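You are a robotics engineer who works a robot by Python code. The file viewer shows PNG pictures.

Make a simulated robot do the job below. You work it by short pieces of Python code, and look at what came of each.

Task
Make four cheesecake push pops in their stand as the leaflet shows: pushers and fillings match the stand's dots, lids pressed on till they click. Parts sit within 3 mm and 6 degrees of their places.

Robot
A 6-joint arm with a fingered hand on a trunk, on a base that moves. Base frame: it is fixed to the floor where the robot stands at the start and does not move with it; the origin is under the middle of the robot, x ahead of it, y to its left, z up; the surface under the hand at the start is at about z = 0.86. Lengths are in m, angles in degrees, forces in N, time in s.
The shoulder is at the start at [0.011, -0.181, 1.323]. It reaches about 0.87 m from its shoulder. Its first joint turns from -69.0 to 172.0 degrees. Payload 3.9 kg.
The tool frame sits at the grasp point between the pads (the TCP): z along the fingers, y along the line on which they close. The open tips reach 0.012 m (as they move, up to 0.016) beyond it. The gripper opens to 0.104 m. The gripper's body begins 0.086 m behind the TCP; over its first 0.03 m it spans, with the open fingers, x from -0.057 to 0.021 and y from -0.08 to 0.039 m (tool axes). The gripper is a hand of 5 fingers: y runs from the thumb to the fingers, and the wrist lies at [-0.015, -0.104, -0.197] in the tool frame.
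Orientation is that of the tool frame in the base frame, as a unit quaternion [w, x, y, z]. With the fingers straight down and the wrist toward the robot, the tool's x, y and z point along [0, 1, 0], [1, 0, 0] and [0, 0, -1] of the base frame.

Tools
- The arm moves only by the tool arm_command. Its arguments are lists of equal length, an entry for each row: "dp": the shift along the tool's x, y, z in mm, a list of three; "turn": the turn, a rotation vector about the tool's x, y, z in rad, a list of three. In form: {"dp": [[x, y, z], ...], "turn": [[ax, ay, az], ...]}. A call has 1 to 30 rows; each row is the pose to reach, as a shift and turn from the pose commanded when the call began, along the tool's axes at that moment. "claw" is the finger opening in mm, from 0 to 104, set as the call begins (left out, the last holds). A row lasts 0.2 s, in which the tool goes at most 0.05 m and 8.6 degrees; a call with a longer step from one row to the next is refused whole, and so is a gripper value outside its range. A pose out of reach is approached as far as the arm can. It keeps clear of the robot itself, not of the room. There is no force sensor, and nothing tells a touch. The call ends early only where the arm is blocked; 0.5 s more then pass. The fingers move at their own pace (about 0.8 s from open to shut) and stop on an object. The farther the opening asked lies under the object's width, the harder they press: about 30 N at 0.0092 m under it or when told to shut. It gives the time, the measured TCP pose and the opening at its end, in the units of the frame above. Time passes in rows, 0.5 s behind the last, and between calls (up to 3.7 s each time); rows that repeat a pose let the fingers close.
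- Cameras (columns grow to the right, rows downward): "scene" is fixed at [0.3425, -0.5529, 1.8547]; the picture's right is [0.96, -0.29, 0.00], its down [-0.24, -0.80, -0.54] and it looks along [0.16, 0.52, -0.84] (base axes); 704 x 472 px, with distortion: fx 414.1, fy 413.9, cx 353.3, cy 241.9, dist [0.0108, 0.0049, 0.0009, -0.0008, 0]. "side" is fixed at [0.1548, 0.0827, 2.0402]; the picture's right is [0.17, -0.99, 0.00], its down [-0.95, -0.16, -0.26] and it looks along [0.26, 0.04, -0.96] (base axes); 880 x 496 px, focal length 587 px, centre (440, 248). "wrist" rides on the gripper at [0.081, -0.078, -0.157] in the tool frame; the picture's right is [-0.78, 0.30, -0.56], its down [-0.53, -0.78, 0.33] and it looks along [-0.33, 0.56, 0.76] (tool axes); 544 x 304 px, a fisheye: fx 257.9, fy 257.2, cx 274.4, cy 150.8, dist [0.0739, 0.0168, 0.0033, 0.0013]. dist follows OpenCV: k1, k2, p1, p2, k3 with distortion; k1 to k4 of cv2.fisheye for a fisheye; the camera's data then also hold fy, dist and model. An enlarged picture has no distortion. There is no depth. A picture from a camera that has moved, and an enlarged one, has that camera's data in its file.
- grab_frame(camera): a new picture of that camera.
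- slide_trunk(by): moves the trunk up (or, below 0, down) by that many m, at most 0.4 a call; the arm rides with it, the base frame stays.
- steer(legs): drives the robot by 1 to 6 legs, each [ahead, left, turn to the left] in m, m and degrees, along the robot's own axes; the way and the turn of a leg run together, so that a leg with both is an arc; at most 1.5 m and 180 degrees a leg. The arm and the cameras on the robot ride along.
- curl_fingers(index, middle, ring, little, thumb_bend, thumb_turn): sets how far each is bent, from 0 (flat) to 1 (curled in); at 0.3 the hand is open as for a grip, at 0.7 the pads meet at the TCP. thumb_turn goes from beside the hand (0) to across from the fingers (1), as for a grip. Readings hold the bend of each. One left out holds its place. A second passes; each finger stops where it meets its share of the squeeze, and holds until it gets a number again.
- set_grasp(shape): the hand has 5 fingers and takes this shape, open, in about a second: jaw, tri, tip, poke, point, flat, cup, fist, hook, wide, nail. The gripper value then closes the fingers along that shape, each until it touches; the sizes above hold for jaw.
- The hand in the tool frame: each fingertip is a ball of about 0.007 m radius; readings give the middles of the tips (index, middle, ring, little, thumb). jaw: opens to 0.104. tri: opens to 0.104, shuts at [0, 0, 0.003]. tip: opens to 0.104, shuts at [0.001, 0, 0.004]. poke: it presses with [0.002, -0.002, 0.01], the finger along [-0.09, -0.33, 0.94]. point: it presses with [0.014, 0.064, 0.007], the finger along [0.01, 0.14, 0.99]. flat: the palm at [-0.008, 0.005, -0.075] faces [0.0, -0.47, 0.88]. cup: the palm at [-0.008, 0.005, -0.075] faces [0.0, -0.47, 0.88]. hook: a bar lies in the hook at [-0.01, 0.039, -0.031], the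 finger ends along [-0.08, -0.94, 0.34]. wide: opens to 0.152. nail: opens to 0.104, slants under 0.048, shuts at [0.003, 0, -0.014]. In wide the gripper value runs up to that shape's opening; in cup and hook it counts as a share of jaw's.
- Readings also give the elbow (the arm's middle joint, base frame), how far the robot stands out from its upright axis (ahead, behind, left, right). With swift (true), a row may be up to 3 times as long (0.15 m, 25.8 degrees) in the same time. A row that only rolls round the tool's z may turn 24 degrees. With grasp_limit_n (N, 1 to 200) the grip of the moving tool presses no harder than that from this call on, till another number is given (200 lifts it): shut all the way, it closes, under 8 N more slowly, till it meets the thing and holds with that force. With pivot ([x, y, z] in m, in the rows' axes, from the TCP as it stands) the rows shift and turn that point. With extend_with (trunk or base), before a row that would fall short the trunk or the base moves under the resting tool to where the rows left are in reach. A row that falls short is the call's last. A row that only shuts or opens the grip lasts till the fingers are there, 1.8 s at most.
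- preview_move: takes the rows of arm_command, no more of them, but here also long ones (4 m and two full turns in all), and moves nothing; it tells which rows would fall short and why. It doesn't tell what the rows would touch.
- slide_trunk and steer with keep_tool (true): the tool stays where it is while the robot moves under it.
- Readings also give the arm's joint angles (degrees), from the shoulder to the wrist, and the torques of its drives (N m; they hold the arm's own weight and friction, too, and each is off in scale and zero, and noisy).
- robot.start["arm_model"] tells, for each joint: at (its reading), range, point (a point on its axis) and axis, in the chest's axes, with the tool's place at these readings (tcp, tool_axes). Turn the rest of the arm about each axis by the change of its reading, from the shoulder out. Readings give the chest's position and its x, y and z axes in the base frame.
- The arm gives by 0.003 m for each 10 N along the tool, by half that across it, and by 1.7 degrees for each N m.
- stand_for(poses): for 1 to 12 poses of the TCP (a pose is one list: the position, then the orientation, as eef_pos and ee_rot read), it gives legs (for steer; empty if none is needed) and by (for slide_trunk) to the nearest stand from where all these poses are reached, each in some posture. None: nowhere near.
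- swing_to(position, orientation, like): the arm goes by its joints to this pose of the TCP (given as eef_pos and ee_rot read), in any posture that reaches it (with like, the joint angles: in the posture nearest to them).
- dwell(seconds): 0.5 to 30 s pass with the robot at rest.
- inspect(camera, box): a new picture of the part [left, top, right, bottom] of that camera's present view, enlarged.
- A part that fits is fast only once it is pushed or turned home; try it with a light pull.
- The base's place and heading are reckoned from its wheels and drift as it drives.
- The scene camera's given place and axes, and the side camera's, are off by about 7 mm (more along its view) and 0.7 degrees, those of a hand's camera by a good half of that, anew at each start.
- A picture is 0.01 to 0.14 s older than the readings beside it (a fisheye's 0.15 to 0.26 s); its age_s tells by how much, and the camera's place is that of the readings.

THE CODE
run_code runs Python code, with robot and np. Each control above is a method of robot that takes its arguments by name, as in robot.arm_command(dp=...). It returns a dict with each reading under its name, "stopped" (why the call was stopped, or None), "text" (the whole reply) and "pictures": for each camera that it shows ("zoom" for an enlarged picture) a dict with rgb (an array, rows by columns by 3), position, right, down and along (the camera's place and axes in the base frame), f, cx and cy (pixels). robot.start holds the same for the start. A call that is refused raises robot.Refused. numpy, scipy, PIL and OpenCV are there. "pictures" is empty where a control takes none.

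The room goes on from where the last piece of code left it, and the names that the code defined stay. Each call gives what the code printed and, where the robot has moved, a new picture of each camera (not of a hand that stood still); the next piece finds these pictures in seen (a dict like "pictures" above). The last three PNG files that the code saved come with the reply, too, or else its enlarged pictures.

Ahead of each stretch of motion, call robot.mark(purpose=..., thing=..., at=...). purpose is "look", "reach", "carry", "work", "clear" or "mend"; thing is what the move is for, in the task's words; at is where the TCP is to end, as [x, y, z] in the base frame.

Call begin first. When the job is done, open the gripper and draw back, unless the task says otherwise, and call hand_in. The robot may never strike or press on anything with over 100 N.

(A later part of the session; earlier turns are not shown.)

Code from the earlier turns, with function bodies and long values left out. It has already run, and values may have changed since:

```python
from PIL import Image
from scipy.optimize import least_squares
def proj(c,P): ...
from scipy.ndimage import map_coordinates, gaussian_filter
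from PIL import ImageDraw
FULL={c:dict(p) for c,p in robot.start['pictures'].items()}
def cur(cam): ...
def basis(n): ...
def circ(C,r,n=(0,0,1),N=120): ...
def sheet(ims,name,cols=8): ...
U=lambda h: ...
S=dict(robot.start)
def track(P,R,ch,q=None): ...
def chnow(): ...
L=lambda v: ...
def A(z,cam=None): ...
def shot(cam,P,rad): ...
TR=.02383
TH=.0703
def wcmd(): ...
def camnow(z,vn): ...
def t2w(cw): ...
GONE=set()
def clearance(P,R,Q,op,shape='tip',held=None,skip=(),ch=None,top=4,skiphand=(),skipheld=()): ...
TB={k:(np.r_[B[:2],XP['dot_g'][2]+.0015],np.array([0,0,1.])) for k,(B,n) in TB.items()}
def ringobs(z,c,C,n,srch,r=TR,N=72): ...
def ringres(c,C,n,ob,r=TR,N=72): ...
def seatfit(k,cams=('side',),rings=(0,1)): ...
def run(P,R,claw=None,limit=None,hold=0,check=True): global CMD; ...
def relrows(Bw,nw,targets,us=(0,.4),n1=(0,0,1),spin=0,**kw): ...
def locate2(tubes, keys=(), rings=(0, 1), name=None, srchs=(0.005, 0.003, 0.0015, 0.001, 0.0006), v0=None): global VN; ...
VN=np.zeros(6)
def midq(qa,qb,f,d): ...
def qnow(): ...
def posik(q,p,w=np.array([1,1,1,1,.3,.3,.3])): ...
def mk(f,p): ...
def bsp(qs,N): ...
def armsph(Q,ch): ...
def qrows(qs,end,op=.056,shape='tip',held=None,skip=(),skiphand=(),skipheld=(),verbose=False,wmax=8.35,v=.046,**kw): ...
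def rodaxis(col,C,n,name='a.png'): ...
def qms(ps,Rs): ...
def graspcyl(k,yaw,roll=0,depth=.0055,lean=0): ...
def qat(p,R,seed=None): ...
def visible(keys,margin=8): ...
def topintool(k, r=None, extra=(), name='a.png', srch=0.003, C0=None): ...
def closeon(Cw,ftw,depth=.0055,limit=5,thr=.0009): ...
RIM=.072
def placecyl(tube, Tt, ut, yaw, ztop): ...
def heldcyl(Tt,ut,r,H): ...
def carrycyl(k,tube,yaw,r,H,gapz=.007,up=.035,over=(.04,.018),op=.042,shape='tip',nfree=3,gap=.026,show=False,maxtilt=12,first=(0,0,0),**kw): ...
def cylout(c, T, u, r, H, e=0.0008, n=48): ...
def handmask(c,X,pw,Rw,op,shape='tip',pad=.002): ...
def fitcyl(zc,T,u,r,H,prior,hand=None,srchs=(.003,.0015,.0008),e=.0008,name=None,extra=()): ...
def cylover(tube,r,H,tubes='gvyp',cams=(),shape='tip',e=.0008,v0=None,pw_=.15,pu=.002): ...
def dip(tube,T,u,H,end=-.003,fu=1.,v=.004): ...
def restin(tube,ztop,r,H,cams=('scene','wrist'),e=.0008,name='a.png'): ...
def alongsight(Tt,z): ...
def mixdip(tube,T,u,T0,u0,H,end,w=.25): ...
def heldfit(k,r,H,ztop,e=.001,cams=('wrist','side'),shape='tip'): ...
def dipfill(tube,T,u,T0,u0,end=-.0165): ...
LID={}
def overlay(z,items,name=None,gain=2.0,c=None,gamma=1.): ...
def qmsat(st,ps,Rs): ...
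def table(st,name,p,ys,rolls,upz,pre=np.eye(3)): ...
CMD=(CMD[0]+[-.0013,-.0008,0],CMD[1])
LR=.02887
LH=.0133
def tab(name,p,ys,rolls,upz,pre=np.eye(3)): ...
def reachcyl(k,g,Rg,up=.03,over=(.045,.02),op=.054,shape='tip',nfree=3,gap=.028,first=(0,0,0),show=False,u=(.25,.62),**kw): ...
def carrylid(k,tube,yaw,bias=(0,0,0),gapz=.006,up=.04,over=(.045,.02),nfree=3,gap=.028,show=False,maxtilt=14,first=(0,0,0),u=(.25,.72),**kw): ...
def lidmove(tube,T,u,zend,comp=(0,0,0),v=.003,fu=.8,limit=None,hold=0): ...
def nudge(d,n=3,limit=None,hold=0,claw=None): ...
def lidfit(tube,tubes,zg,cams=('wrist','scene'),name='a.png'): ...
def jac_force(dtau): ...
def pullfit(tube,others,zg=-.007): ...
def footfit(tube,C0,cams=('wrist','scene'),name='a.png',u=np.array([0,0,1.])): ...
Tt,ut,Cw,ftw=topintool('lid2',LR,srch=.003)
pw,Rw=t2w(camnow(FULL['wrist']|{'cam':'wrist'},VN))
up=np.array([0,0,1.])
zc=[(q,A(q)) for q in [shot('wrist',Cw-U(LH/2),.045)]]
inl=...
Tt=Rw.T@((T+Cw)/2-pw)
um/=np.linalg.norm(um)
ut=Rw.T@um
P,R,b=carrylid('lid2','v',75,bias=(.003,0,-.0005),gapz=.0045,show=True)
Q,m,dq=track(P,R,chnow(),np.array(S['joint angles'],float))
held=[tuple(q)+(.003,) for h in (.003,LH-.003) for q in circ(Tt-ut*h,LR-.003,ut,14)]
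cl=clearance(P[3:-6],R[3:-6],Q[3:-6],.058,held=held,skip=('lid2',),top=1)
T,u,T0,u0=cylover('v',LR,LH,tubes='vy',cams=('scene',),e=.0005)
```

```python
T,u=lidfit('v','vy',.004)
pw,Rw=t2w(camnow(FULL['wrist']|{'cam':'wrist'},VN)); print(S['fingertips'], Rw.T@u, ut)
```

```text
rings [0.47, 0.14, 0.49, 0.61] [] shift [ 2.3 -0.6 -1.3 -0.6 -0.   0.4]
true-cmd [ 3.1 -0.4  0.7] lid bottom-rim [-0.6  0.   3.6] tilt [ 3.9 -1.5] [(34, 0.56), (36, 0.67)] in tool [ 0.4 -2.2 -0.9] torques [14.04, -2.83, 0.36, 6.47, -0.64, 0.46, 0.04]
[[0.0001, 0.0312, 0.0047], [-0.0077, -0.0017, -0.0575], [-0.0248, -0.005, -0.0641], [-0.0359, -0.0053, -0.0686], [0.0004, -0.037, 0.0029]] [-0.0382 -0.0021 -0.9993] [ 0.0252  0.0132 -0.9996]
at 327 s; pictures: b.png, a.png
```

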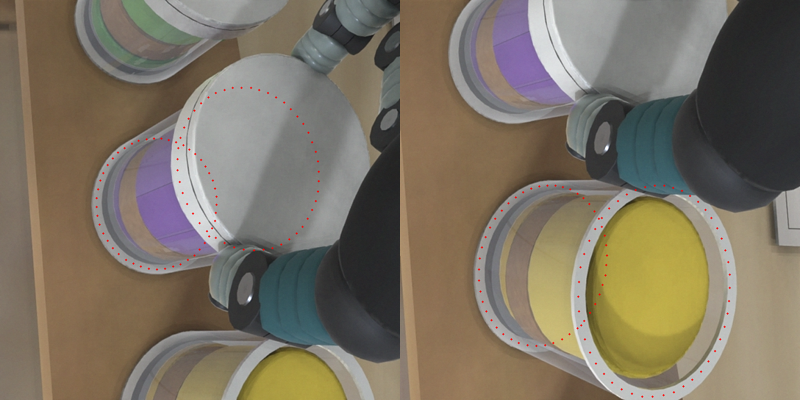

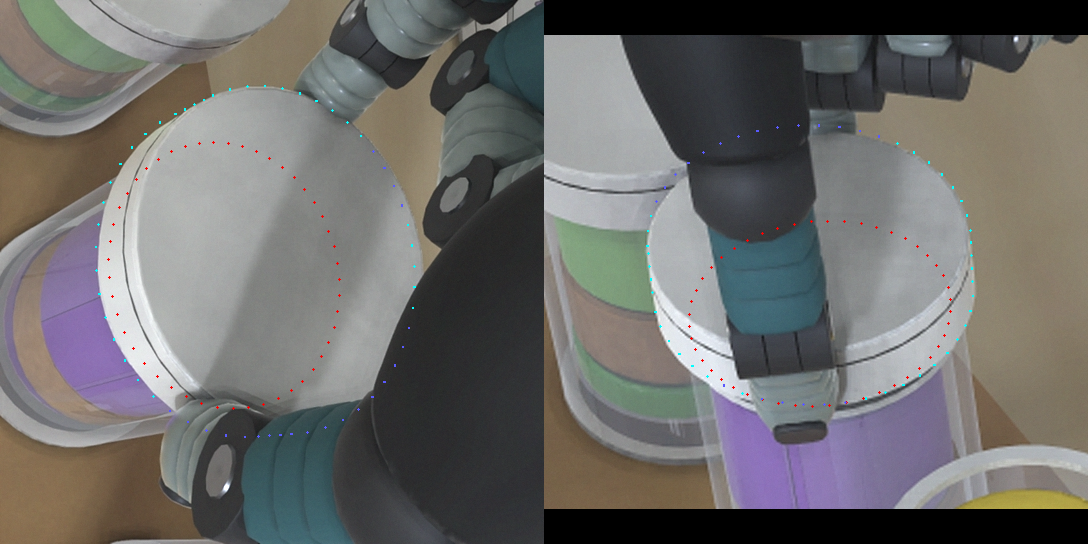

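```python
SEAM=.0030
def seamfit(T,u,cams=('wrist','scene'),hand=None,name='a.png',free=False,srchs=(.003,.0015,.0007),N=96,extra=(),pu=.0005):
    T=np.array(T,float); u=np.array(u,float); T0=T.copy(); u0=u.copy(); sd=SEAM
    zc=[(q,A(q)) for q in [shot(c,T-u*LH*.4,.04) for c in cams] if q is not None]
    LG=[np.log(gaussian_filter(z['rgb'].astype(float),(.9,.9,0))+10) for z,c in zc]
    th=np.arange(N)*2*np.pi/N; a0,b0,_=basis(u0)
    def ring(T,u,r,d):
        a=a0-u*(a0@u); a/=np.linalg.norm(a); b=np.cross(u,a); n=np.outer(np.cos(th),a)+np.outer(np.sin(th),b); return T-u*d+n*r,n
    for sr in srchs:
        ob=[]
        for (z,c),Lg in zip(zc,LG):
            k=c['f']/((T-c['position'])@c['along']); Hh,Wd=z['rgb'].shape[:2]
            for kind,(r,d) in (('seam',(LR-.0002,sd)),('top',(LR-.0003,.0003))):
                X,n=ring(T,u,r,d); v=c['position']-X; v/=np.linalg.norm(v,axis=1)[:,None]; fc=(n*v).sum(1)
                uv=proj(c,X); e=np.roll(uv,-1,0)-np.roll(uv,1,0); Nn=np.c_[e[:,1],-e[:,0]]; Nn/=np.linalg.norm(Nn,axis=1)[:,None]
                ds=np.arange(-sr*k-3,sr*k+3.01,.25); Y=uv[:,None]+ds[None,:,None]*Nn[:,None]
                V=np.stack([map_coordinates(Lg[...,j],[Y[...,1],Y[...,0]],order=1,mode='nearest') for j in range(3)],-1); dd=ds[12:-12]
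                if kind=='seam':
                    G=V.mean(-1); g=np.maximum(np.minimum(G[:,:-24],G[:,24:])-G[:,12:-12],0); ok=fc>.12; thr=.06
                else:
                    G=V[:,8:-16]-V[:,16:-8]; Gm=G.mean(-1,keepdims=True); g=np.sqrt(Gm[...,0]**2*.6+((G-Gm)**2).sum(-1)*3); ok=fc<-.03; thr=.04
                g=g*np.exp(-.5*(dd/(sr*k*1.2))**2); m=g.max(1); W=np.maximum(g-.6*m[:,None],1e-9)*(np.abs(dd[None]-dd[g.argmax(1)][:,None])<2.5); ee=(W*dd).sum(1)/W.sum(1)
                ok=ok&(m>thr)&(uv[:,0]>3)&(uv[:,0]<Wd-3)&(uv[:,1]>3)&(uv[:,1]<Hh-3)
                if hand: ok&=~handmask(c,X,*hand)
                ob.append((c,kind,ok,(uv+ee[:,None]*Nn)[ok],Nn[ok],k))
        a,b,_=basis(u)
        def un(x):
            m=u+a*x[3]+b*x[4]; return T+x[:3],m/np.linalg.norm(m),sd+(x[5] if free else 0)
        def rs(Tc,m,s): return [((proj(c,ring(Tc,m,*((LR-.0002,s) if kind=='seam' else (LR-.0003,.0003)))[0])[ok]-Q)*Nn).sum(1)/k for c,kind,ok,Q,Nn,k in ob]
        o=least_squares(lambda x:np.concatenate(rs(*un(x))+[(un(x)[0]-T0)*.02,(un(x)[1]-u0)*pu,[x[5]*.01]]),np.zeros(6),loss='cauchy',f_scale=max(.00015,sr/5),x_scale=[.001]*3+[.02]*2+[.001]); T,u,sd=un(o.x)
    inl=[(q[1][0],len(x),round(float((np.abs(x)<.00025).mean()),2) if len(x) else 0) for q,x in zip(ob,rs(T,u,sd))]
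    if name:
        ims=[]
        for i,(z,c) in enumerate(zc):
            im=overlay(z,list(extra),gain=2,c=c); d=ImageDraw.Draw(im)
            for (c_,kind,ok,Q,Nn,k),rd in zip(ob[2*i:2*i+2],((LR-.0002,sd),(LR-.0003,.0003))):
                for p in proj(c,ring(T,u,*rd)[0])[ok]: d.ellipse([p[0]-.8,p[1]-.8,p[0]+.8,p[1]+.8],fill=(0,255,255) if kind=='top' else (255,255,0))
            X,n=ring(T,u,LR-.0001,LH-.0002)
            for p in proj(c,X)[((c['position']-X)*n).sum(1)>0][::2]: d.ellipse([p[0]-.8,p[1]-.8,p[0]+.8,p[1]+.8],fill=(255,0,255))
            w,hh=im.size; ims.append(im.crop((w//2-272,hh//2-272,w//2+272,hh//2+272)))
        sheet(ims,name,3)
    return T,u,inl,sd
hand=(pw,Rw,S['opening']+.004,'tip')
for k,cams,T0_ in (('g',('wrist','scene','side'),TB['g'][0]+U(RIM+LH-.0108)),('v',('wrist','scene'),T)):
    T_,u_,inl,sd=seamfit(T0_,up,cams,hand,name='a.png' if k=='g' else 'b.png',free=True)
    print(k,np.round((T_-u_*LH-TB[k][0]-U(RIM))*1000,1),np.round(np.degrees(u_[:2]),1),inl,sd)
T_,u_,inl,sd=seamfit(LID['lid3'][0],up,('scene','side'),None,name='c.png',free=True); print((T_-LID['lid3'][0])*1000,np.degrees(u_[:2]),inl,sd)
```

```text
g [ 0.1 -0.1 -9.7] [0.7 1.6] [('s', 34, 1.0), ('t', 53, 0.96), ('s', 20, 1.0), ('t', 19, 0.58), ('s', 33, 0.97), ('t', 47, 0.96)] 0.005890355993994129
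v [-0.5  0.7  2.9] [ 3.  -2.1] [('s', 25, 1.0), ('t', 24, 0.71), ('s', 18, 1.0), ('t', 19, 0.74)] 0.0029047791633928415
[ 0.2092 -0.1379  1.0783] [ 1.1473 -0.3888] [('s', 18, 1.0), ('t', 48, 0.94), ('s', 26, 1.0), ('t', 47, 0.94)] 0.005870425349021587
at 327 s; pictures: a.png, b.png, c.png
```

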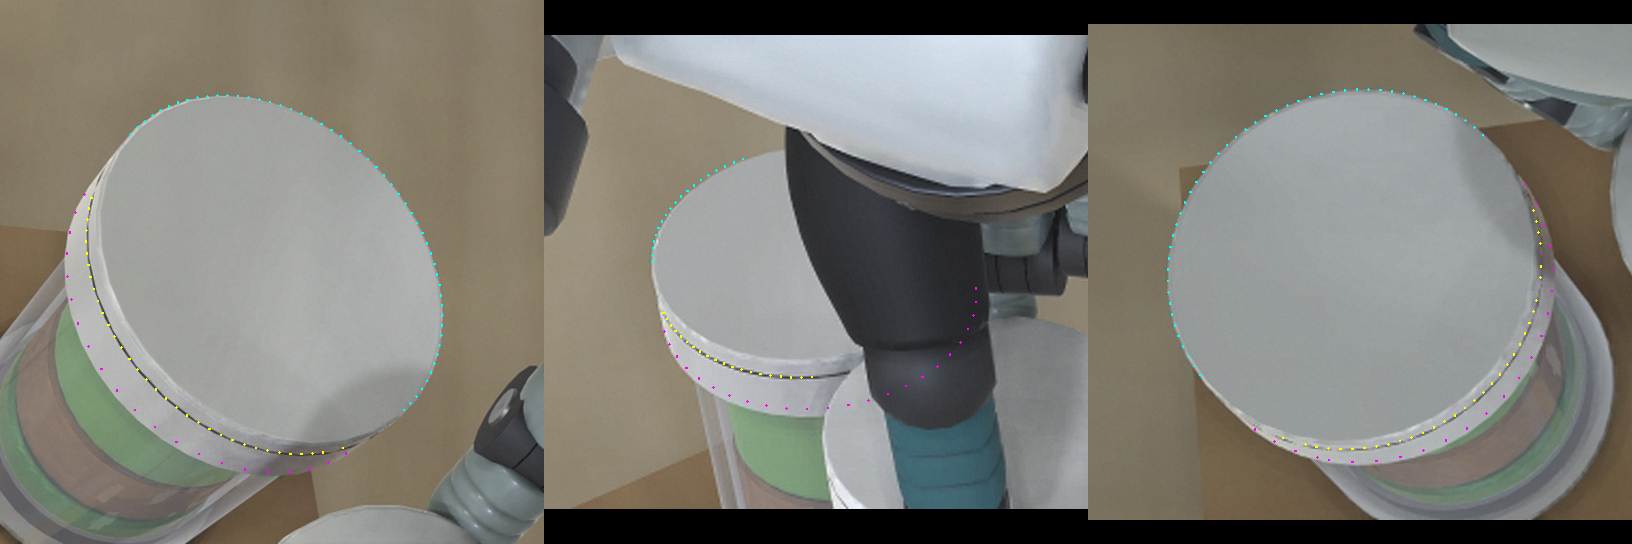

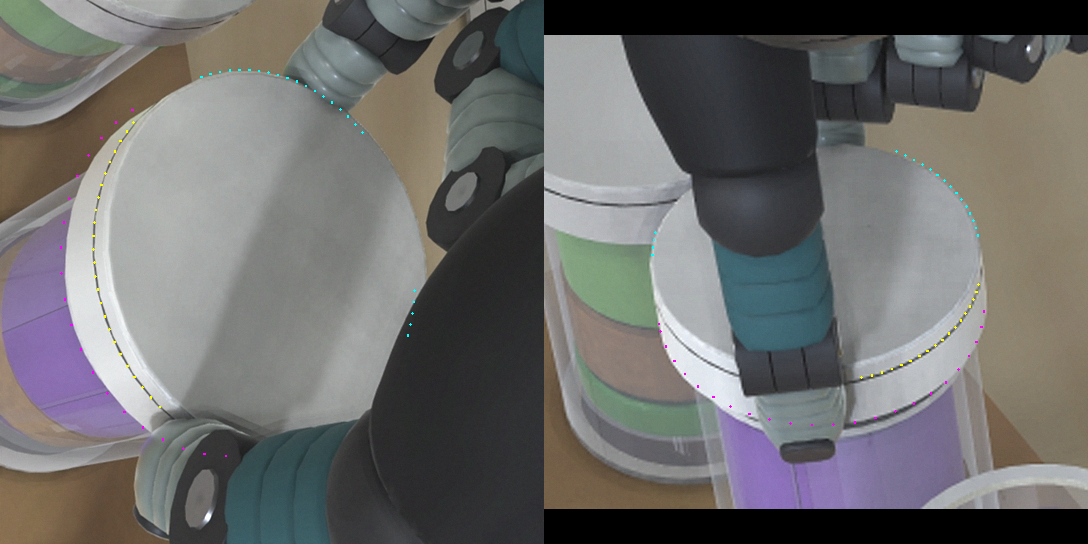

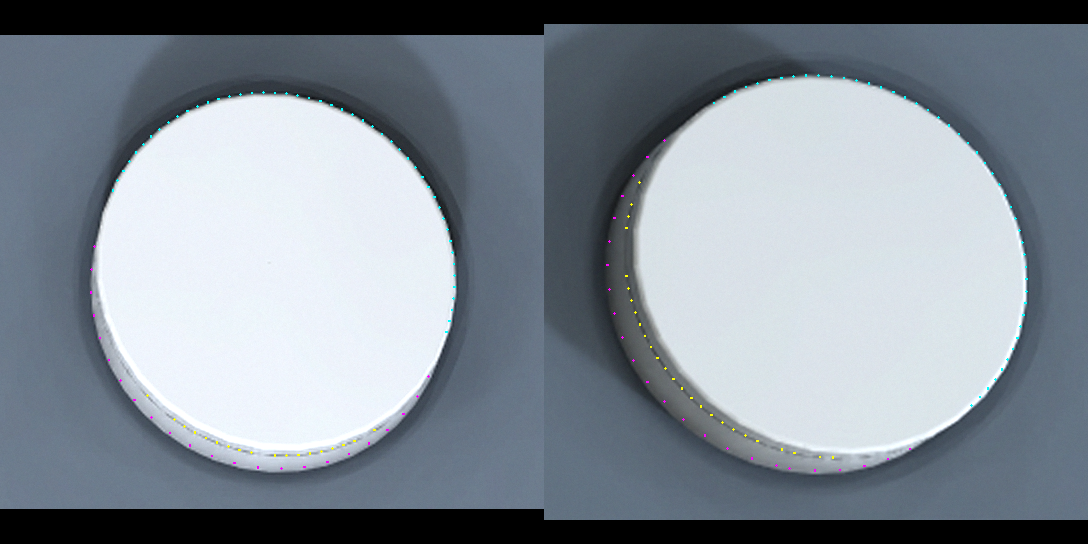

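```python
LP=np.array([LR-.0002,.0048,LR-.0005,.0004,LR-.0002,LH-.0002])  # seam r,d; top r,d; bottom r,d
def seamfit(T,u,cams=('wrist','scene'),hand=None,name='a.png',free=False,srchs=(.003,.0015,.0007),N=96,extra=(),pu=.0005,bottom=True,pT=.02):
    T=np.array(T,float); u=np.array(u,float); T0=T.copy(); u0=u.copy(); lp=LP.copy()
    zc=[(q,A(q)) for q in [shot(c,T-u*LH*.4,.04) for c in cams] if q is not None]
    LG=[np.log(gaussian_filter(z['rgb'].astype(float),(.9,.9,0))+10) for z,c in zc]
    th=np.arange(N)*2*np.pi/N; a0,b0,_=basis(u0); kinds=['seam','top']+(['bot'] if bottom else [])
    def ring(T,u,r,d):
        a=a0-u*(a0@u); a/=np.linalg.norm(a); b=np.cross(u,a); n=np.outer(np.cos(th),a)+np.outer(np.sin(th),b); return T-u*d+n*r,n
    for sr in srchs:
        ob=[]
        for ci,((z,c),Lg) in enumerate(zip(zc,LG)):
            k=c['f']/((T-c['position'])@c['along']); Hh,Wd=z['rgb'].shape[:2]
            for j,kind in enumerate(kinds):
                X,n=ring(T,u,*lp[2*j:2*j+2]); v=c['position']-X; v/=np.linalg.norm(v,axis=1)[:,None]; fc=(n*v).sum(1)
                uv=proj(c,X); e=np.roll(uv,-1,0)-np.roll(uv,1,0); Nn=np.c_[e[:,1],-e[:,0]]; Nn/=np.linalg.norm(Nn,axis=1)[:,None]
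                s_=sr if kind!='bot' else min(sr,.001)
                ds=np.arange(-s_*k-3,s_*k+3.01,.25); Y=uv[:,None]+ds[None,:,None]*Nn[:,None]
                V=np.stack([map_coordinates(Lg[...,i],[Y[...,1],Y[...,0]],order=1,mode='nearest') for i in range(3)],-1); dd=ds[12:-12]
                if kind=='seam':
                    G=V.mean(-1); g=np.maximum(np.minimum(G[:,:-24],G[:,24:])-G[:,12:-12],0); ok=fc>.12; thr=.06
                else:
                    G=V[:,8:-16]-V[:,16:-8]; Gm=G.mean(-1,keepdims=True); g=np.sqrt(Gm[...,0]**2*.6+((G-Gm)**2).sum(-1)*3); ok=fc<-.03 if kind=='top' else (fc>.05)&(sr<.002); thr=.04
                g=g*np.exp(-.5*(dd/(s_*k*1.2))**2); m=g.max(1); W=np.maximum(g-.6*m[:,None],1e-9)*(np.abs(dd[None]-dd[g.argmax(1)][:,None])<2.5); ee=(W*dd).sum(1)/W.sum(1)
                ok=ok&(m>thr)&(uv[:,0]>3)&(uv[:,0]<Wd-3)&(uv[:,1]>3)&(uv[:,1]<Hh-3)
                if hand: ok&=~handmask(c,X,*hand)
                ob.append((c,j,ok,(uv+ee[:,None]*Nn)[ok],Nn[ok],k,ci))
        a,b,_=basis(u)
        def un(x):
            m=u+a*x[3]+b*x[4]; return T+x[:3],m/np.linalg.norm(m),lp+(np.r_[x[5:8],0,x[8:10]] if free else 0)
        def rs(Tc,m,l): return [((proj(c,ring(Tc,m,*l[2*j:2*j+2])[0])[ok]-Q)*Nn).sum(1)/k for c,j,ok,Q,Nn,k,ci in ob]
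        o=least_squares(lambda x:np.concatenate(rs(*un(x))+[(un(x)[0]-T0)*pT,np.tile((un(x)[1]-u0)*pu,20 if free else 1),x[5:]*.05]),np.zeros(10),loss='cauchy',f_scale=max(.00015,sr/5),x_scale=[.001]*3+[.02]*2+[.001]*5); T,u,lp=un(o.x)
    inl=' '.join('%s%d:%.2f'%(kinds[q[1]][0],len(x),(np.abs(x)<.00025).mean() if len(x) else 0) for q,x in zip(ob,rs(T,u,lp)))
    if name:
        ims=[]
        for i,(z,c) in enumerate(zc):
            im=overlay(z,list(extra),gain=2,c=c); d=ImageDraw.Draw(im)
            for (c_,j,ok,Q,Nn,k,ci) in ob:
                if ci==i:
                    for p in proj(c,ring(T,u,*lp[2*j:2*j+2])[0])[ok]: d.ellipse([p[0]-.8,p[1]-.8,p[0]+.8,p[1]+.8],fill=[(255,255,0),(0,255,255),(255,0,255)][j])
            w,hh=im.size; ims.append(im.crop((w//2-272,hh//2-272,w//2+272,hh//2+272)))
        sheet(ims,name,3)
    return T,u,inl,lp
T_,u_,inl,lp=seamfit(TB['g'][0]+U(RIM+LH-.0108),up,('wrist','scene','side'),hand,name='a.png',free=True,pu=.05)
print(np.round((T_-u_*LH-TB['g'][0]-U(RIM))*1000,1),np.round(np.degrees(u_[:2]),1),inl,lp*1000)
T3,u3,inl,lp3=seamfit(LID['lid3'][0],up,('scene','side'),None,name=None,free=True,pu=.05); print((T3-LID['lid3'][0])*1000,np.degrees(u3[:2]),inl,lp3*1000)
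LP=lp
for bt in (False,True):
    T_,u_,inl,_=seamfit(T,u,('wrist','scene'),hand,name='b.png',bottom=bt)
    print(np.round((T_-u_*LH-TB['v'][0]-U(RIM))*1000,1),np.round(np.degrees(u_[:2]),1),inl)
```

```text
[  0.1   0.1 -10.6] [-0. -0.] s35:1.00 t53:1.00 b38:0.97 s19:1.00 t20:1.00 b21:1.00 s33:1.00 t48:1.00 b40:0.97 [28.8806  3.7829 28.8907  0.4    28.9356 13.0445]
[ 0.0752 -0.1352 -0.021 ] [0.0032 0.0046] s18:1.00 t48:1.00 b40:1.00 s27:1.00 t48:1.00 b43:1.00 [28.8774  3.7957 28.9321  0.4    28.9134 12.9354]
[-1.  -0.3  4.4] [ 4.3 -0.5] s24:0.88 t25:0.68 s18:0.78 t20:0.70
[-0.6 -0.   3.6] [4. 0.] s25:1.00 t24:0.67 b29:0.31 s18:0.33 t20:0.80 b32:0.53
at 327 s; pictures: a.png, b.png
```

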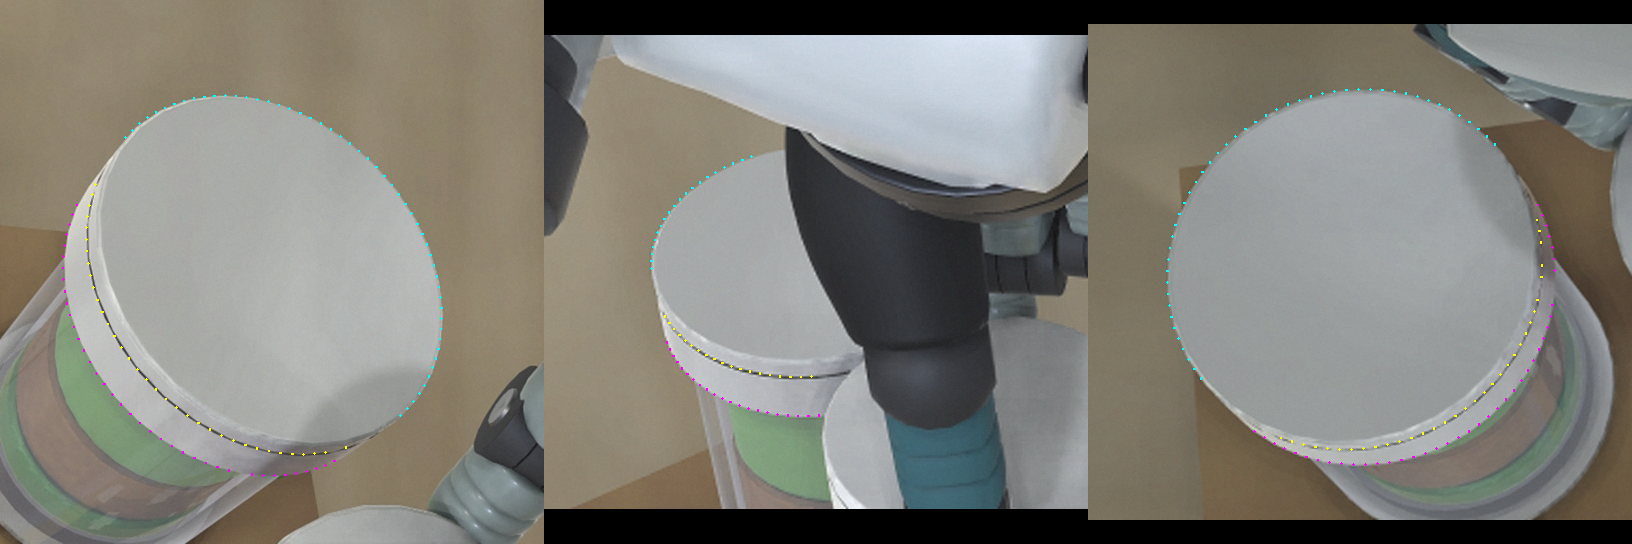

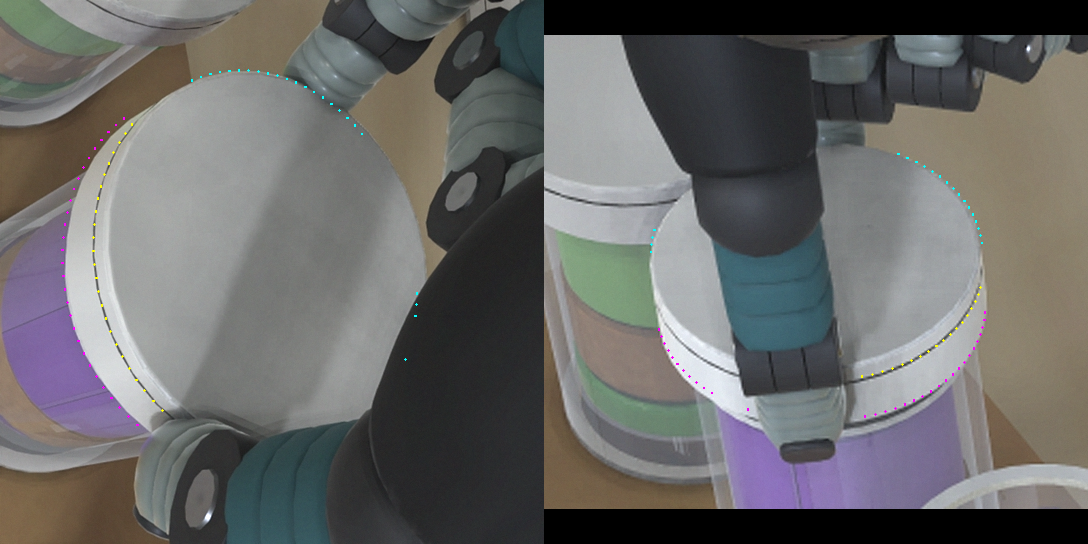

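```python
for cams in (('wrist','scene'),('wrist',),('scene',)):
    for u0_ in (up,u):
        T_,u_,inl,lp=seamfit(T,u0_,cams,hand,name='b.png' if len(cams)==2 else None,free=len(cams)==2,pu=.0001,srchs=(.003,.0015,.001,.0007))
        print(cams,np.round((T_-u_*LH-TB['v'][0]-U(RIM))*1000,1),np.round(np.degrees(u_[:2]),1),inl,np.round(lp*1000,2))
T4,u4,inl,lp4=seamfit(LID['lid4'][0],LID['lid4'][1],('scene','side'),None,name='c.png',free=True,pu=.0001); print((T4-LID['lid4'][0])*1000,np.degrees(u4[:2]),inl,lp4*1000)
```

```text
('wrist', 'scene') [-0.4  0.4  3.1] [ 2.9 -1. ] s25:1.00 t24:0.67 b29:0.79 s18:1.00 t20:0.95 b32:0.44 [28.44  3.6  28.73  0.4  28.06 13.91]
('wrist', 'scene') [-0.4  0.4  2.9] [ 2.9 -1.2] s25:1.00 t23:0.65 b29:0.83 s18:1.00 t20:0.95 b32:0.44 [28.46  3.43 28.75  0.4  28.06 13.76]
('wrist',) [ 0.  -0.4  4.7] [1.2 0.6] s24:1.00 t27:0.89 b27:0.85 [28.88  3.78 28.89  0.4  28.94 13.04]
('wrist',) [ 0.  -0.4  4.7] [1.2 0.6] s24:1.00 t28:0.89 b27:0.85 [28.88  3.78 28.89  0.4  28.94 13.04]
('scene',) [-0.5 -1.   3.5] [0.8 0.4] s29:1.00 t20:1.00 b34:0.88 [28.88  3.78 28.89  0.4  28.94 13.04]
('scene',) [-0.5 -1.   3.6] [0.8 0.4] s29:1.00 t20:1.00 b34:0.88 [28.88  3.78 28.89  0.4  28.94 13.04]
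[ 0.0423 -0.1455  0.3112] [-8.796  -4.9931] s0:0.00 t47:1.00 b25:1.00 s33:1.00 t48:1.00 b43:1.00 [28.8912  3.7986 28.8802  0.4    28.8556 13.2551]
at 327 s; pictures: b.png, c.png
```

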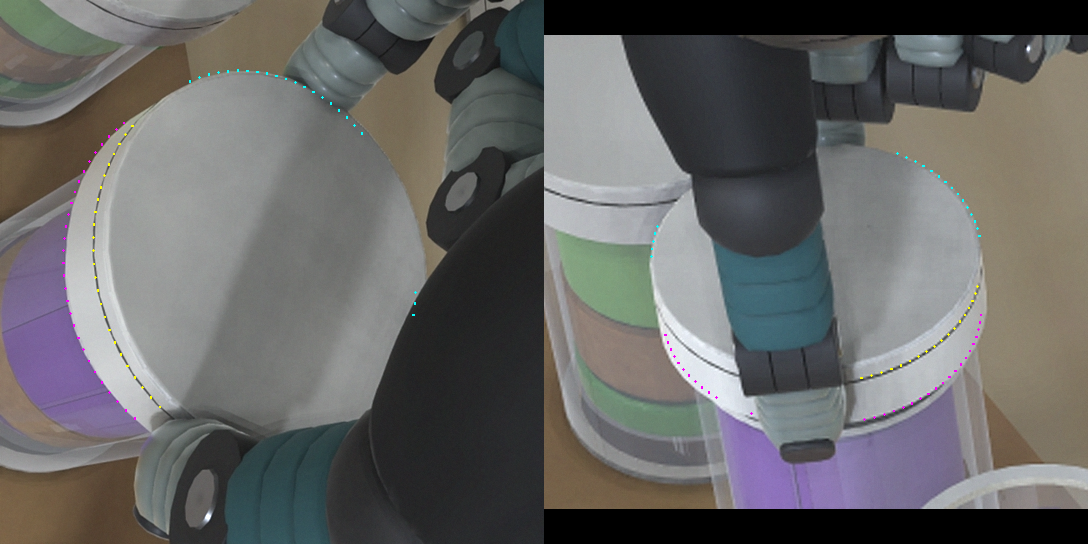

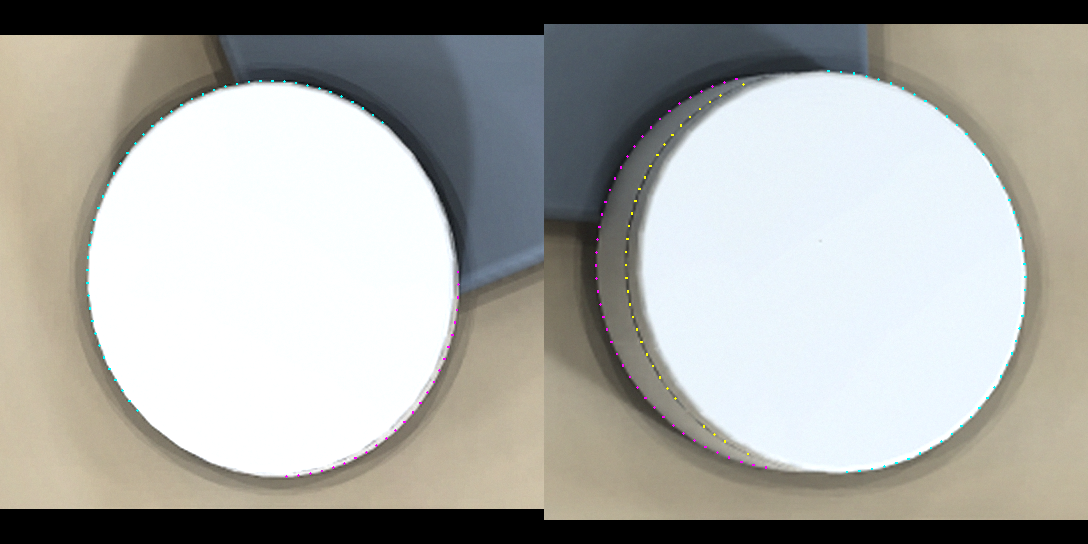

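```python
for tubes,rings in (('vy',(0,1)),('v',(0,)),('y',(0,1)),('gv',(0,)),('gvy',(0,))):
    cw=locate2(list(tubes),rings=rings); pw,Rw=t2w(cw); hand=(pw,Rw,S['opening']+.004,'tip')
    T_,u_,inl,lp=seamfit(T,up,('wrist',),hand,name=None,pu=.0001,srchs=(.003,.0015,.001,.0007))
    Tg,ug,inlg,lp=seamfit(TB['g'][0]+U(RIM+LH-.0106),up,('wrist',),hand,name=None,pu=.0001,srchs=(.003,.0015,.001,.0007))
    print(tubes,'held',np.round((T_-u_*LH-TB['v'][0]-U(RIM))*1000,1),np.round(np.degrees(u_[:2]),1),inl,'| g',np.round((Tg-ug*LH-TB['g'][0]-U(RIM))*1000,1),np.round(np.degrees(ug[:2]),1),inlg)
cw=locate2(list('vy')); pw,Rw=t2w(cw)
Tw,uw,inl,lp=seamfit(T,up,('wrist',),hand,name='a.png',pu=.0001,srchs=(.003,.0015,.001,.0007))
Ts,us_,inl,lp=seamfit(T,up,('scene',),hand,name='b.png',pu=.0001,srchs=(.003,.0015,.001,.0007),extra=[('circ',TB['v'][0]+U(TH),TR),('circ',TB['v'][0]+U(TH-.00165),.0255)])
print(Rw.T@(Tw-pw)*1000,Rw.T@(Ts-pw)*1000, Tt*1000)
```

```text
rings [0.46, 0.14, 0.49, 0.64] [] shift [ 2.3 -0.7 -1.3 -0.8  0.   0.4]
vy held [ 0.  -0.4  4.7] [1.2 0.6] s24:1.00 t28:0.89 b27:0.85 | g [  0.1  -0.1 -10.4] [0.2 0. ] s35:1.00 t53:1.00 b38:0.97
rings [0.46] [] shift [ 1.8  0.   0.1 -0.   0.2 -0.1]
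v held [ 0.6 -0.1  3. ] [1.1 0.4] s24:1.00 t27:0.89 b27:0.81 | g [  0.5   0.1 -11.9] [ 0.2 -0. ] s35:1.00 t53:1.00 b38:0.97
rings [0.49, 0.61] [] shift [ 2.4 -0.6 -1.4 -0.5 -0.6 -0.1]
y held [ 0.  -0.3  4.6] [1.2 0.5] s24:1.00 t27:0.93 b27:0.81 | g [ -0.   -0.1 -10.3] [0.2 0. ] s35:1.00 t53:1.00 b39:0.97
rings [0.51, 0.49] [] shift [ 2.3 -0.6 -1.7 -0.   0.6  0.7]
gv held [-0.1 -0.6  5.2] [1.2 0.7] s24:1.00 t28:0.93 b27:0.89 | g [  0.1  -0.1 -10. ] [ 0.2 -0. ] s35:1.00 t53:1.00 b38:0.97
rings [0.5, 0.49, 0.49] [] shift [ 2.3 -0.5 -1.6 -0.   0.8  1.3]
gvy held [-0.  -0.4  4.9] [1.1 0.5] s24:1.00 t26:0.92 b27:0.85 | g [  0.1  -0.1 -10.1] [ 0.1 -0.1] s35:1.00 t53:1.00 b38:0.97
rings [0.47, 0.15, 0.49, 0.65] [] shift [ 2.3 -0.6 -1.3 -0.7 -0.   0.4]
[ 0.4174 -2.1766 -2.039 ] [ 0.7453 -3.0533 -0.9648] [ 0.559  -2.303  -3.0056]
at 327 s; pictures: a.png, b.png
```

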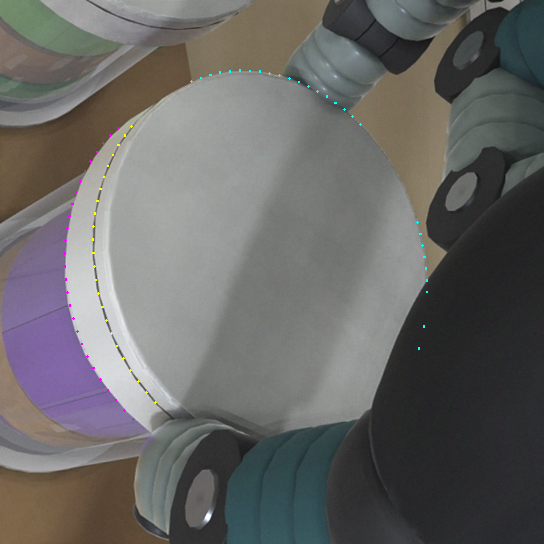

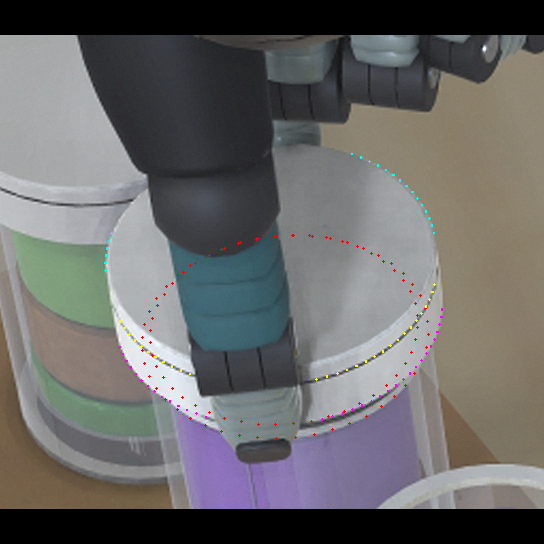

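```python
def lidcheck(tube,tubes,zg,cams=('wrist','scene'),u0=None):
    cur('wrist');cur('side');cur('scene')
    cw=locate2(list(tubes[0]),rings=(0,)) if False else None
    cw=locate3(tubes); pw,Rw=t2w(cw); B=TB[tube][0]; T0=B+U(RIM+zg+LH); up=np.array([0,0,1.]); hand=(pw,Rw,S['opening']+.004,'tip'); out=[]
    for c,nm in zip(cams,('a.png','b.png','c.png')):
        T,u,inl,_=seamfit(T0,up if u0 is None else u0,(c,),hand,name=nm,pu=.0001,srchs=(.005,.003,.0015,.001,.0007)); out.append((T,u))
        print(c,'bottom-rim',np.round((T-u*LH-B-U(RIM))*1000,1),'tilt',np.round(np.degrees(u[:2]),1),inl)
    ims=[Image.open(n).copy() for n in ('a.png','b.png','c.png')[:len(cams)]]; sheet(ims,'a.png',3)
    import os
    for n in ('b.png','c.png'):
        if os.path.exists(n): os.remove(n)
    print('true-cmd',np.round((pw-wcmd()[0])*1000,1),'in tool',np.round(Rw.T@(out[0][0]-pw)*1000,1),'torques',S['joint torques']); return out
def locate3(tubes,v0=None,srchs=(.005,.003,.0015,.001,.0006)):
    # as locate2, but top rings only of the tubes without a lid (capitals)
    global VN
    VN=np.zeros(6) if v0 is None else np.array(v0)/1000; cur('wrist'); V0=VN.copy(); up=np.array([0,0,1.]); use=[]
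    for k in tubes:
        z=shot('wrist',TB[k.lower()][0]+U(.036),.062)
        if z is not None: use+=[(z,TB[k.lower()][0]+U(TH*j)) for j in ((0,1) if k.isupper() else (0,))]
    for sr in srchs:
        ob=[(z,C,ringobs(z,camnow(z,VN),C,up,sr)) for z,C in use]
        f=lambda x:np.concatenate([ringres(camnow(z,x),C,up,b) for z,C,b in ob]+[(x-V0)/[.002,.002,.002,.0015,.0015,.0015]*.00003*max(1,sr/.001)]*100)
        VN=least_squares(f,VN,loss='cauchy',f_scale=max(.0002,sr/5),x_scale=.001).x.copy()
    print('rings',[round(float((np.abs(ringres(camnow(z,VN),C,up,b))<.0003).sum()/72),2) for z,C,b in ob],'shift',np.round(VN*1000,1))
    return camnow(FULL['wrist']|{'cam':'wrist'},VN)
um=uw*.6+us_*.4; um/=np.linalg.norm(um); bot=TB['v'][0]+U(RIM)+np.array([-.0001,-.0005,.0042])
robot.mark(purpose='carry',thing='lid',at=L(CMD[0]-U(.0085)))
lidmove('v',bot+um*LH,um,-.0045,comp=(.0004,.0002,0),fu=.9)
o=lidcheck('v','gvY',-.0045); tau0=np.array(S['joint torques'])
```

```text
rows 6 margin 11.5 step 0.7 every row is in reach
off mm [ 0.7463 -0.5813 -1.7621] deg [-0.4458  0.394  -0.4684]
t 328.2 pos [0.4209 0.3202 1.0484] z [-0.0114  0.0197 -0.9997] yaw 74.4 open 0.0517 q [45.0, -12.0, 0.0, 72.3, 2.8, -81.5, -16.6] base [-0.0521, -0.1258, 51.4]
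rings [0.51, 0.46, 0.47, 0.53] shift [ 1.   0.7 -1.9 -0.9 -0.1  1.1]
wrist bottom-rim [ 0.1 -0.4 -4.5] tilt [-1.9  0.3] s24:1.00 t29:0.86 b27:0.96
scene bottom-rim [-0.1 -0.5 -4.8] tilt [-2.9  0.6] s29:1.00 t19:1.00 b36:1.00
true-cmd [ 2.  -1.3  0.7] in tool [ 0.3 -1.8 -1.5] torques [13.65, -1.67, 0.26, 6.22, -0.59, 0.49, 0.06]
at 328 s; pictures: scene, wrist, side, a.png
```

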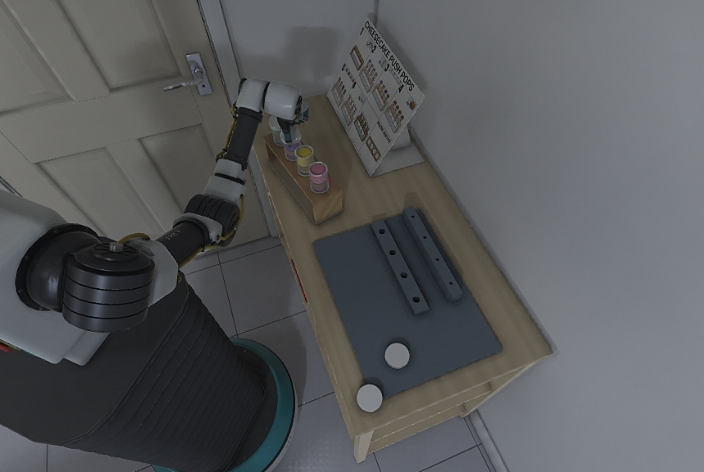

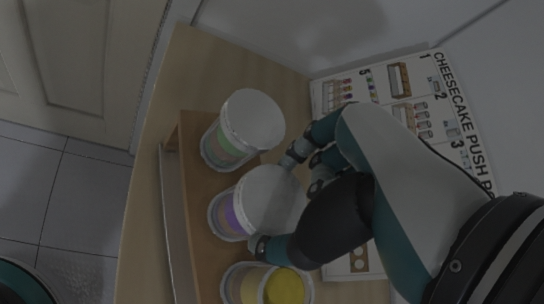

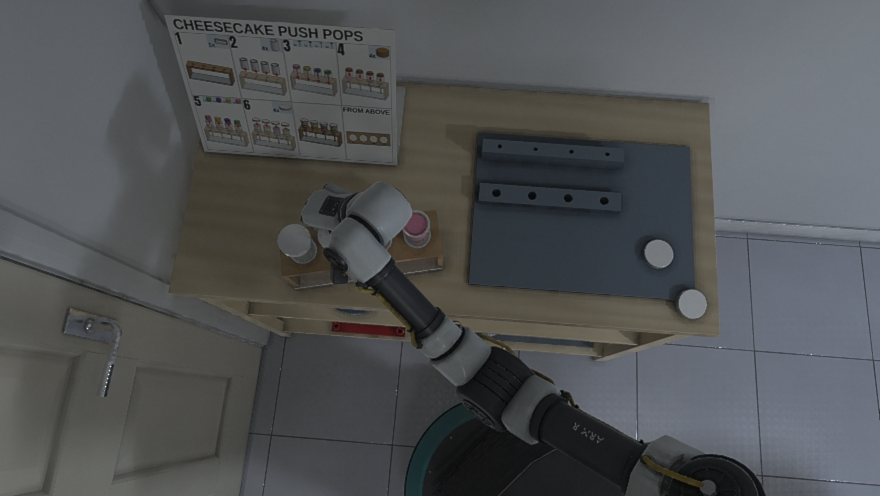

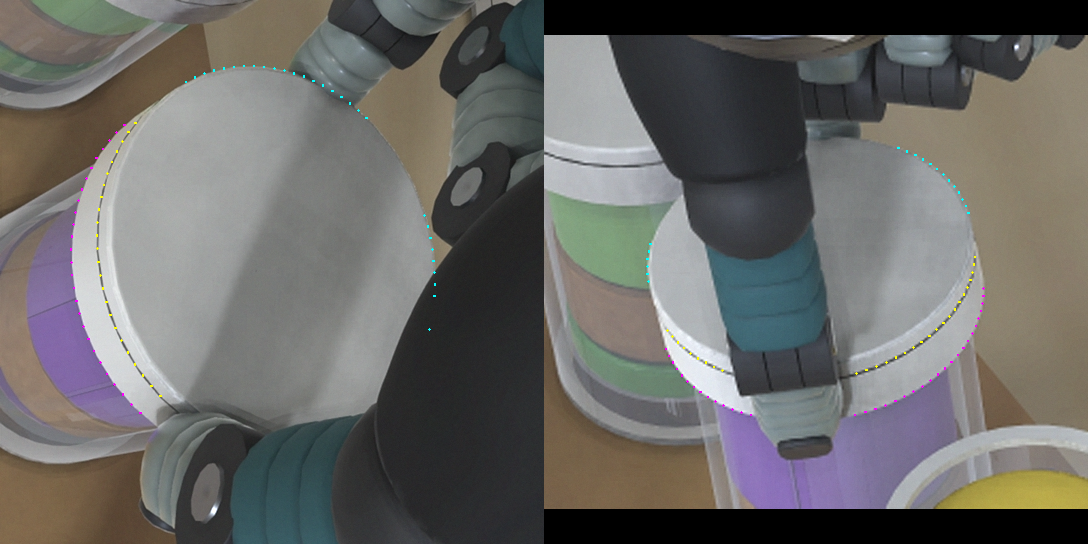

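```python
def press(tube,T,u,extra=.009,fu=.85,limit=20,comp=(0,0,0)):
    B=TB[tube][0]; bot=T-u*LH; um=u*fu+np.array([0,0,1.])*(1-fu); um/=np.linalg.norm(um); z0=(bot-B)[2]-RIM; z1=-.0107-extra; c=np.array(comp)
    P,R=relrows(bot,um,[B+U(RIM+z0*.8+z1*.2)+c,B+U(RIM+z0*.4+z1*.6)+c,B+U(RIM+z1)+c],us=(0,.3),v=.0028,v0=.001,acc=.0012); run(P,R,limit=limit)
Tm=(o[0][0]+o[1][0])/2; um=o[0][1]+o[1][1]; um/=np.linalg.norm(um)
robot.mark(purpose='work',thing='lid',at=L(CMD[0]-U(.015)))
press('v',Tm,um)
print(np.array(S['joint torques'])-tau0,S['fingertips'])
o=lidcheck('v','gvY',-.0107)
```

```text
rows 10 margin 11.7 step 1.0 every row is in reach
off mm [ 0.2534 -0.4366  5.6885] deg [-0.1187  0.3616 -0.5686]
t 330.3 pos [0.4208 0.3207 1.0409] z [-0.046   0.0326 -0.9984] yaw 74.2 open 0.0476 q [45.1, -10.9, 0.0, 70.6, 5.5, -80.4, -16.0] base [-0.0521, -0.1258, 51.4]
[-4.1   0.05 -0.1  -3.37  0.36 -0.42 -0.09] [[0.0008, 0.0299, 0.004], [-0.008, -0.002, -0.0579], [-0.0257, -0.0055, -0.0646], [-0.037, -0.0065, -0.0697], [0.0002, -0.0345, 0.0032]]
rings [0.5, 0.26, 0.47, 0.54] shift [ 0.7  0.6 -1.1 -0.8  0.   1.1]
wrist bottom-rim [  0.3   0.7 -10.9] tilt [ 0.2 -0.2] s24:1.00 t21:0.90 b27:0.96
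scene bottom-rim [  0.1   0.5 -10.7] tilt [0.1 0.1] s28:1.00 t17:1.00 b35:1.00
true-cmd [ 2.1 -1.3  7.4] in tool [ 0.4 -1.2 -3.4] torques [9.55, -1.62, 0.16, 2.85, -0.23, 0.07, -0.03]
at 330 s; pictures: scene, wrist, side, a.png
```

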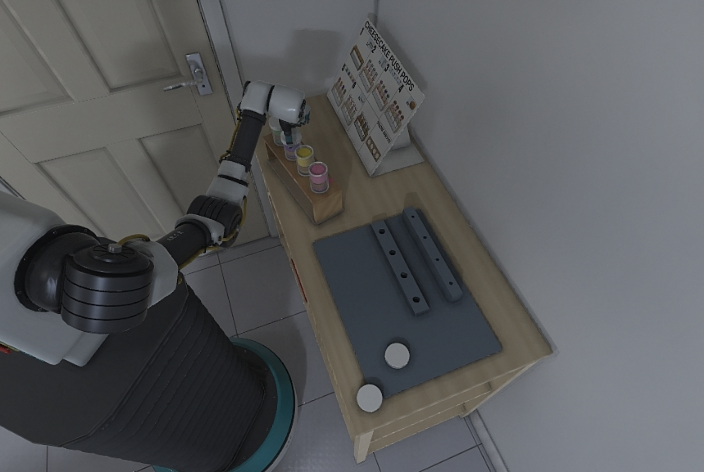

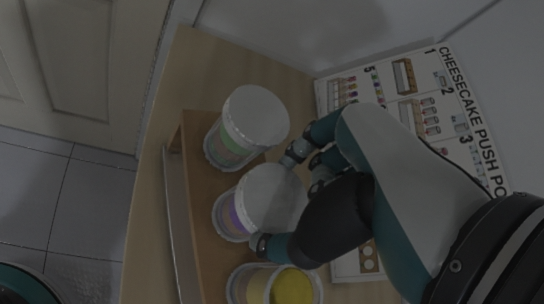

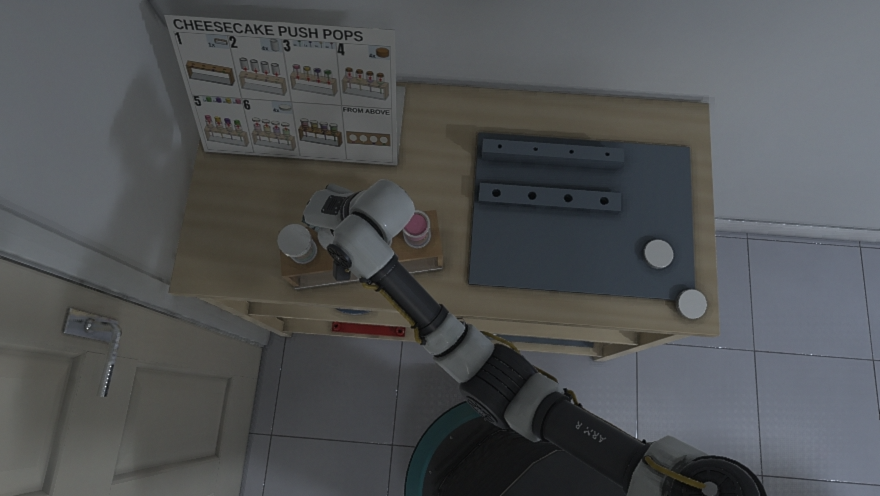

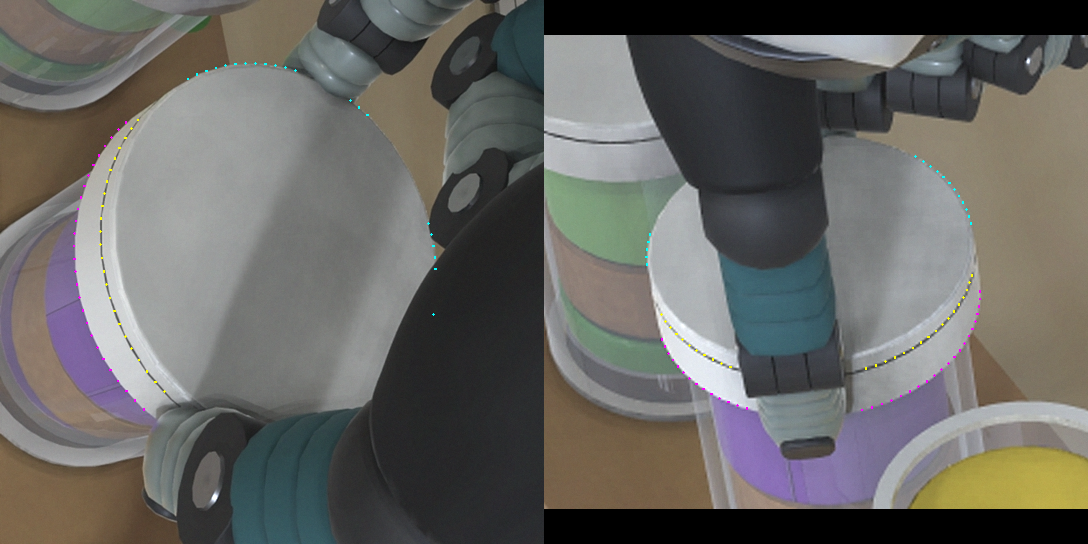

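```python
robot.mark(purpose='work',thing='lid',at=L(CMD[0]+U(.013)))
d=np.array([[0,0,.004],[0,.0002,.0085],[.0004,.0006,.0118],[.0008,.0008,.013]])
run(CMD[0]+d,np.array([CMD[1]]*4))
o=lidcheck('v','gY',-.0075)
C=footfit('v',TB['v'][0]+U(.003),name='b.png')
```

```text
rows 4 margin 12.5 step 0.6 every row is in reach
off mm [ 0.5534 -0.8366 -0.3115] deg [-0.4468  0.5222 -0.6729]
t 331.5 pos [0.4219 0.3211 1.0479] z [-0.0487  0.027  -0.9984] yaw 74.1 open 0.0479 q [45.6, -10.9, 0.0, 71.0, 5.5, -81.5, -15.7] base [-0.0521, -0.1258, 51.4]
rings [0.56, 0.49, 0.58] shift [-0.3  0.3  0.8 -0.9  0.   2. ]
wrist bottom-rim [ 0.1  2.4 -8.3] tilt [-0.7 -0.3] s24:1.00 t21:0.86 b28:0.96
scene bottom-rim [-0.2  2.  -6.9] tilt [-1.2  0.5] s28:1.00 t17:1.00 b35:1.00
true-cmd [ 1.4 -0.7 -1.5] in tool [ 0.8 -1.1 -1.8] torques [15.09, -1.68, 0.32, 6.89, -0.47, 0.57, 0.05]
foot v - hole xy, - seat z (mm) [-0.6  1.1  3.2] [0.51, 0.32]
at 331 s; pictures: scene, wrist, side, a.png, b.png
```

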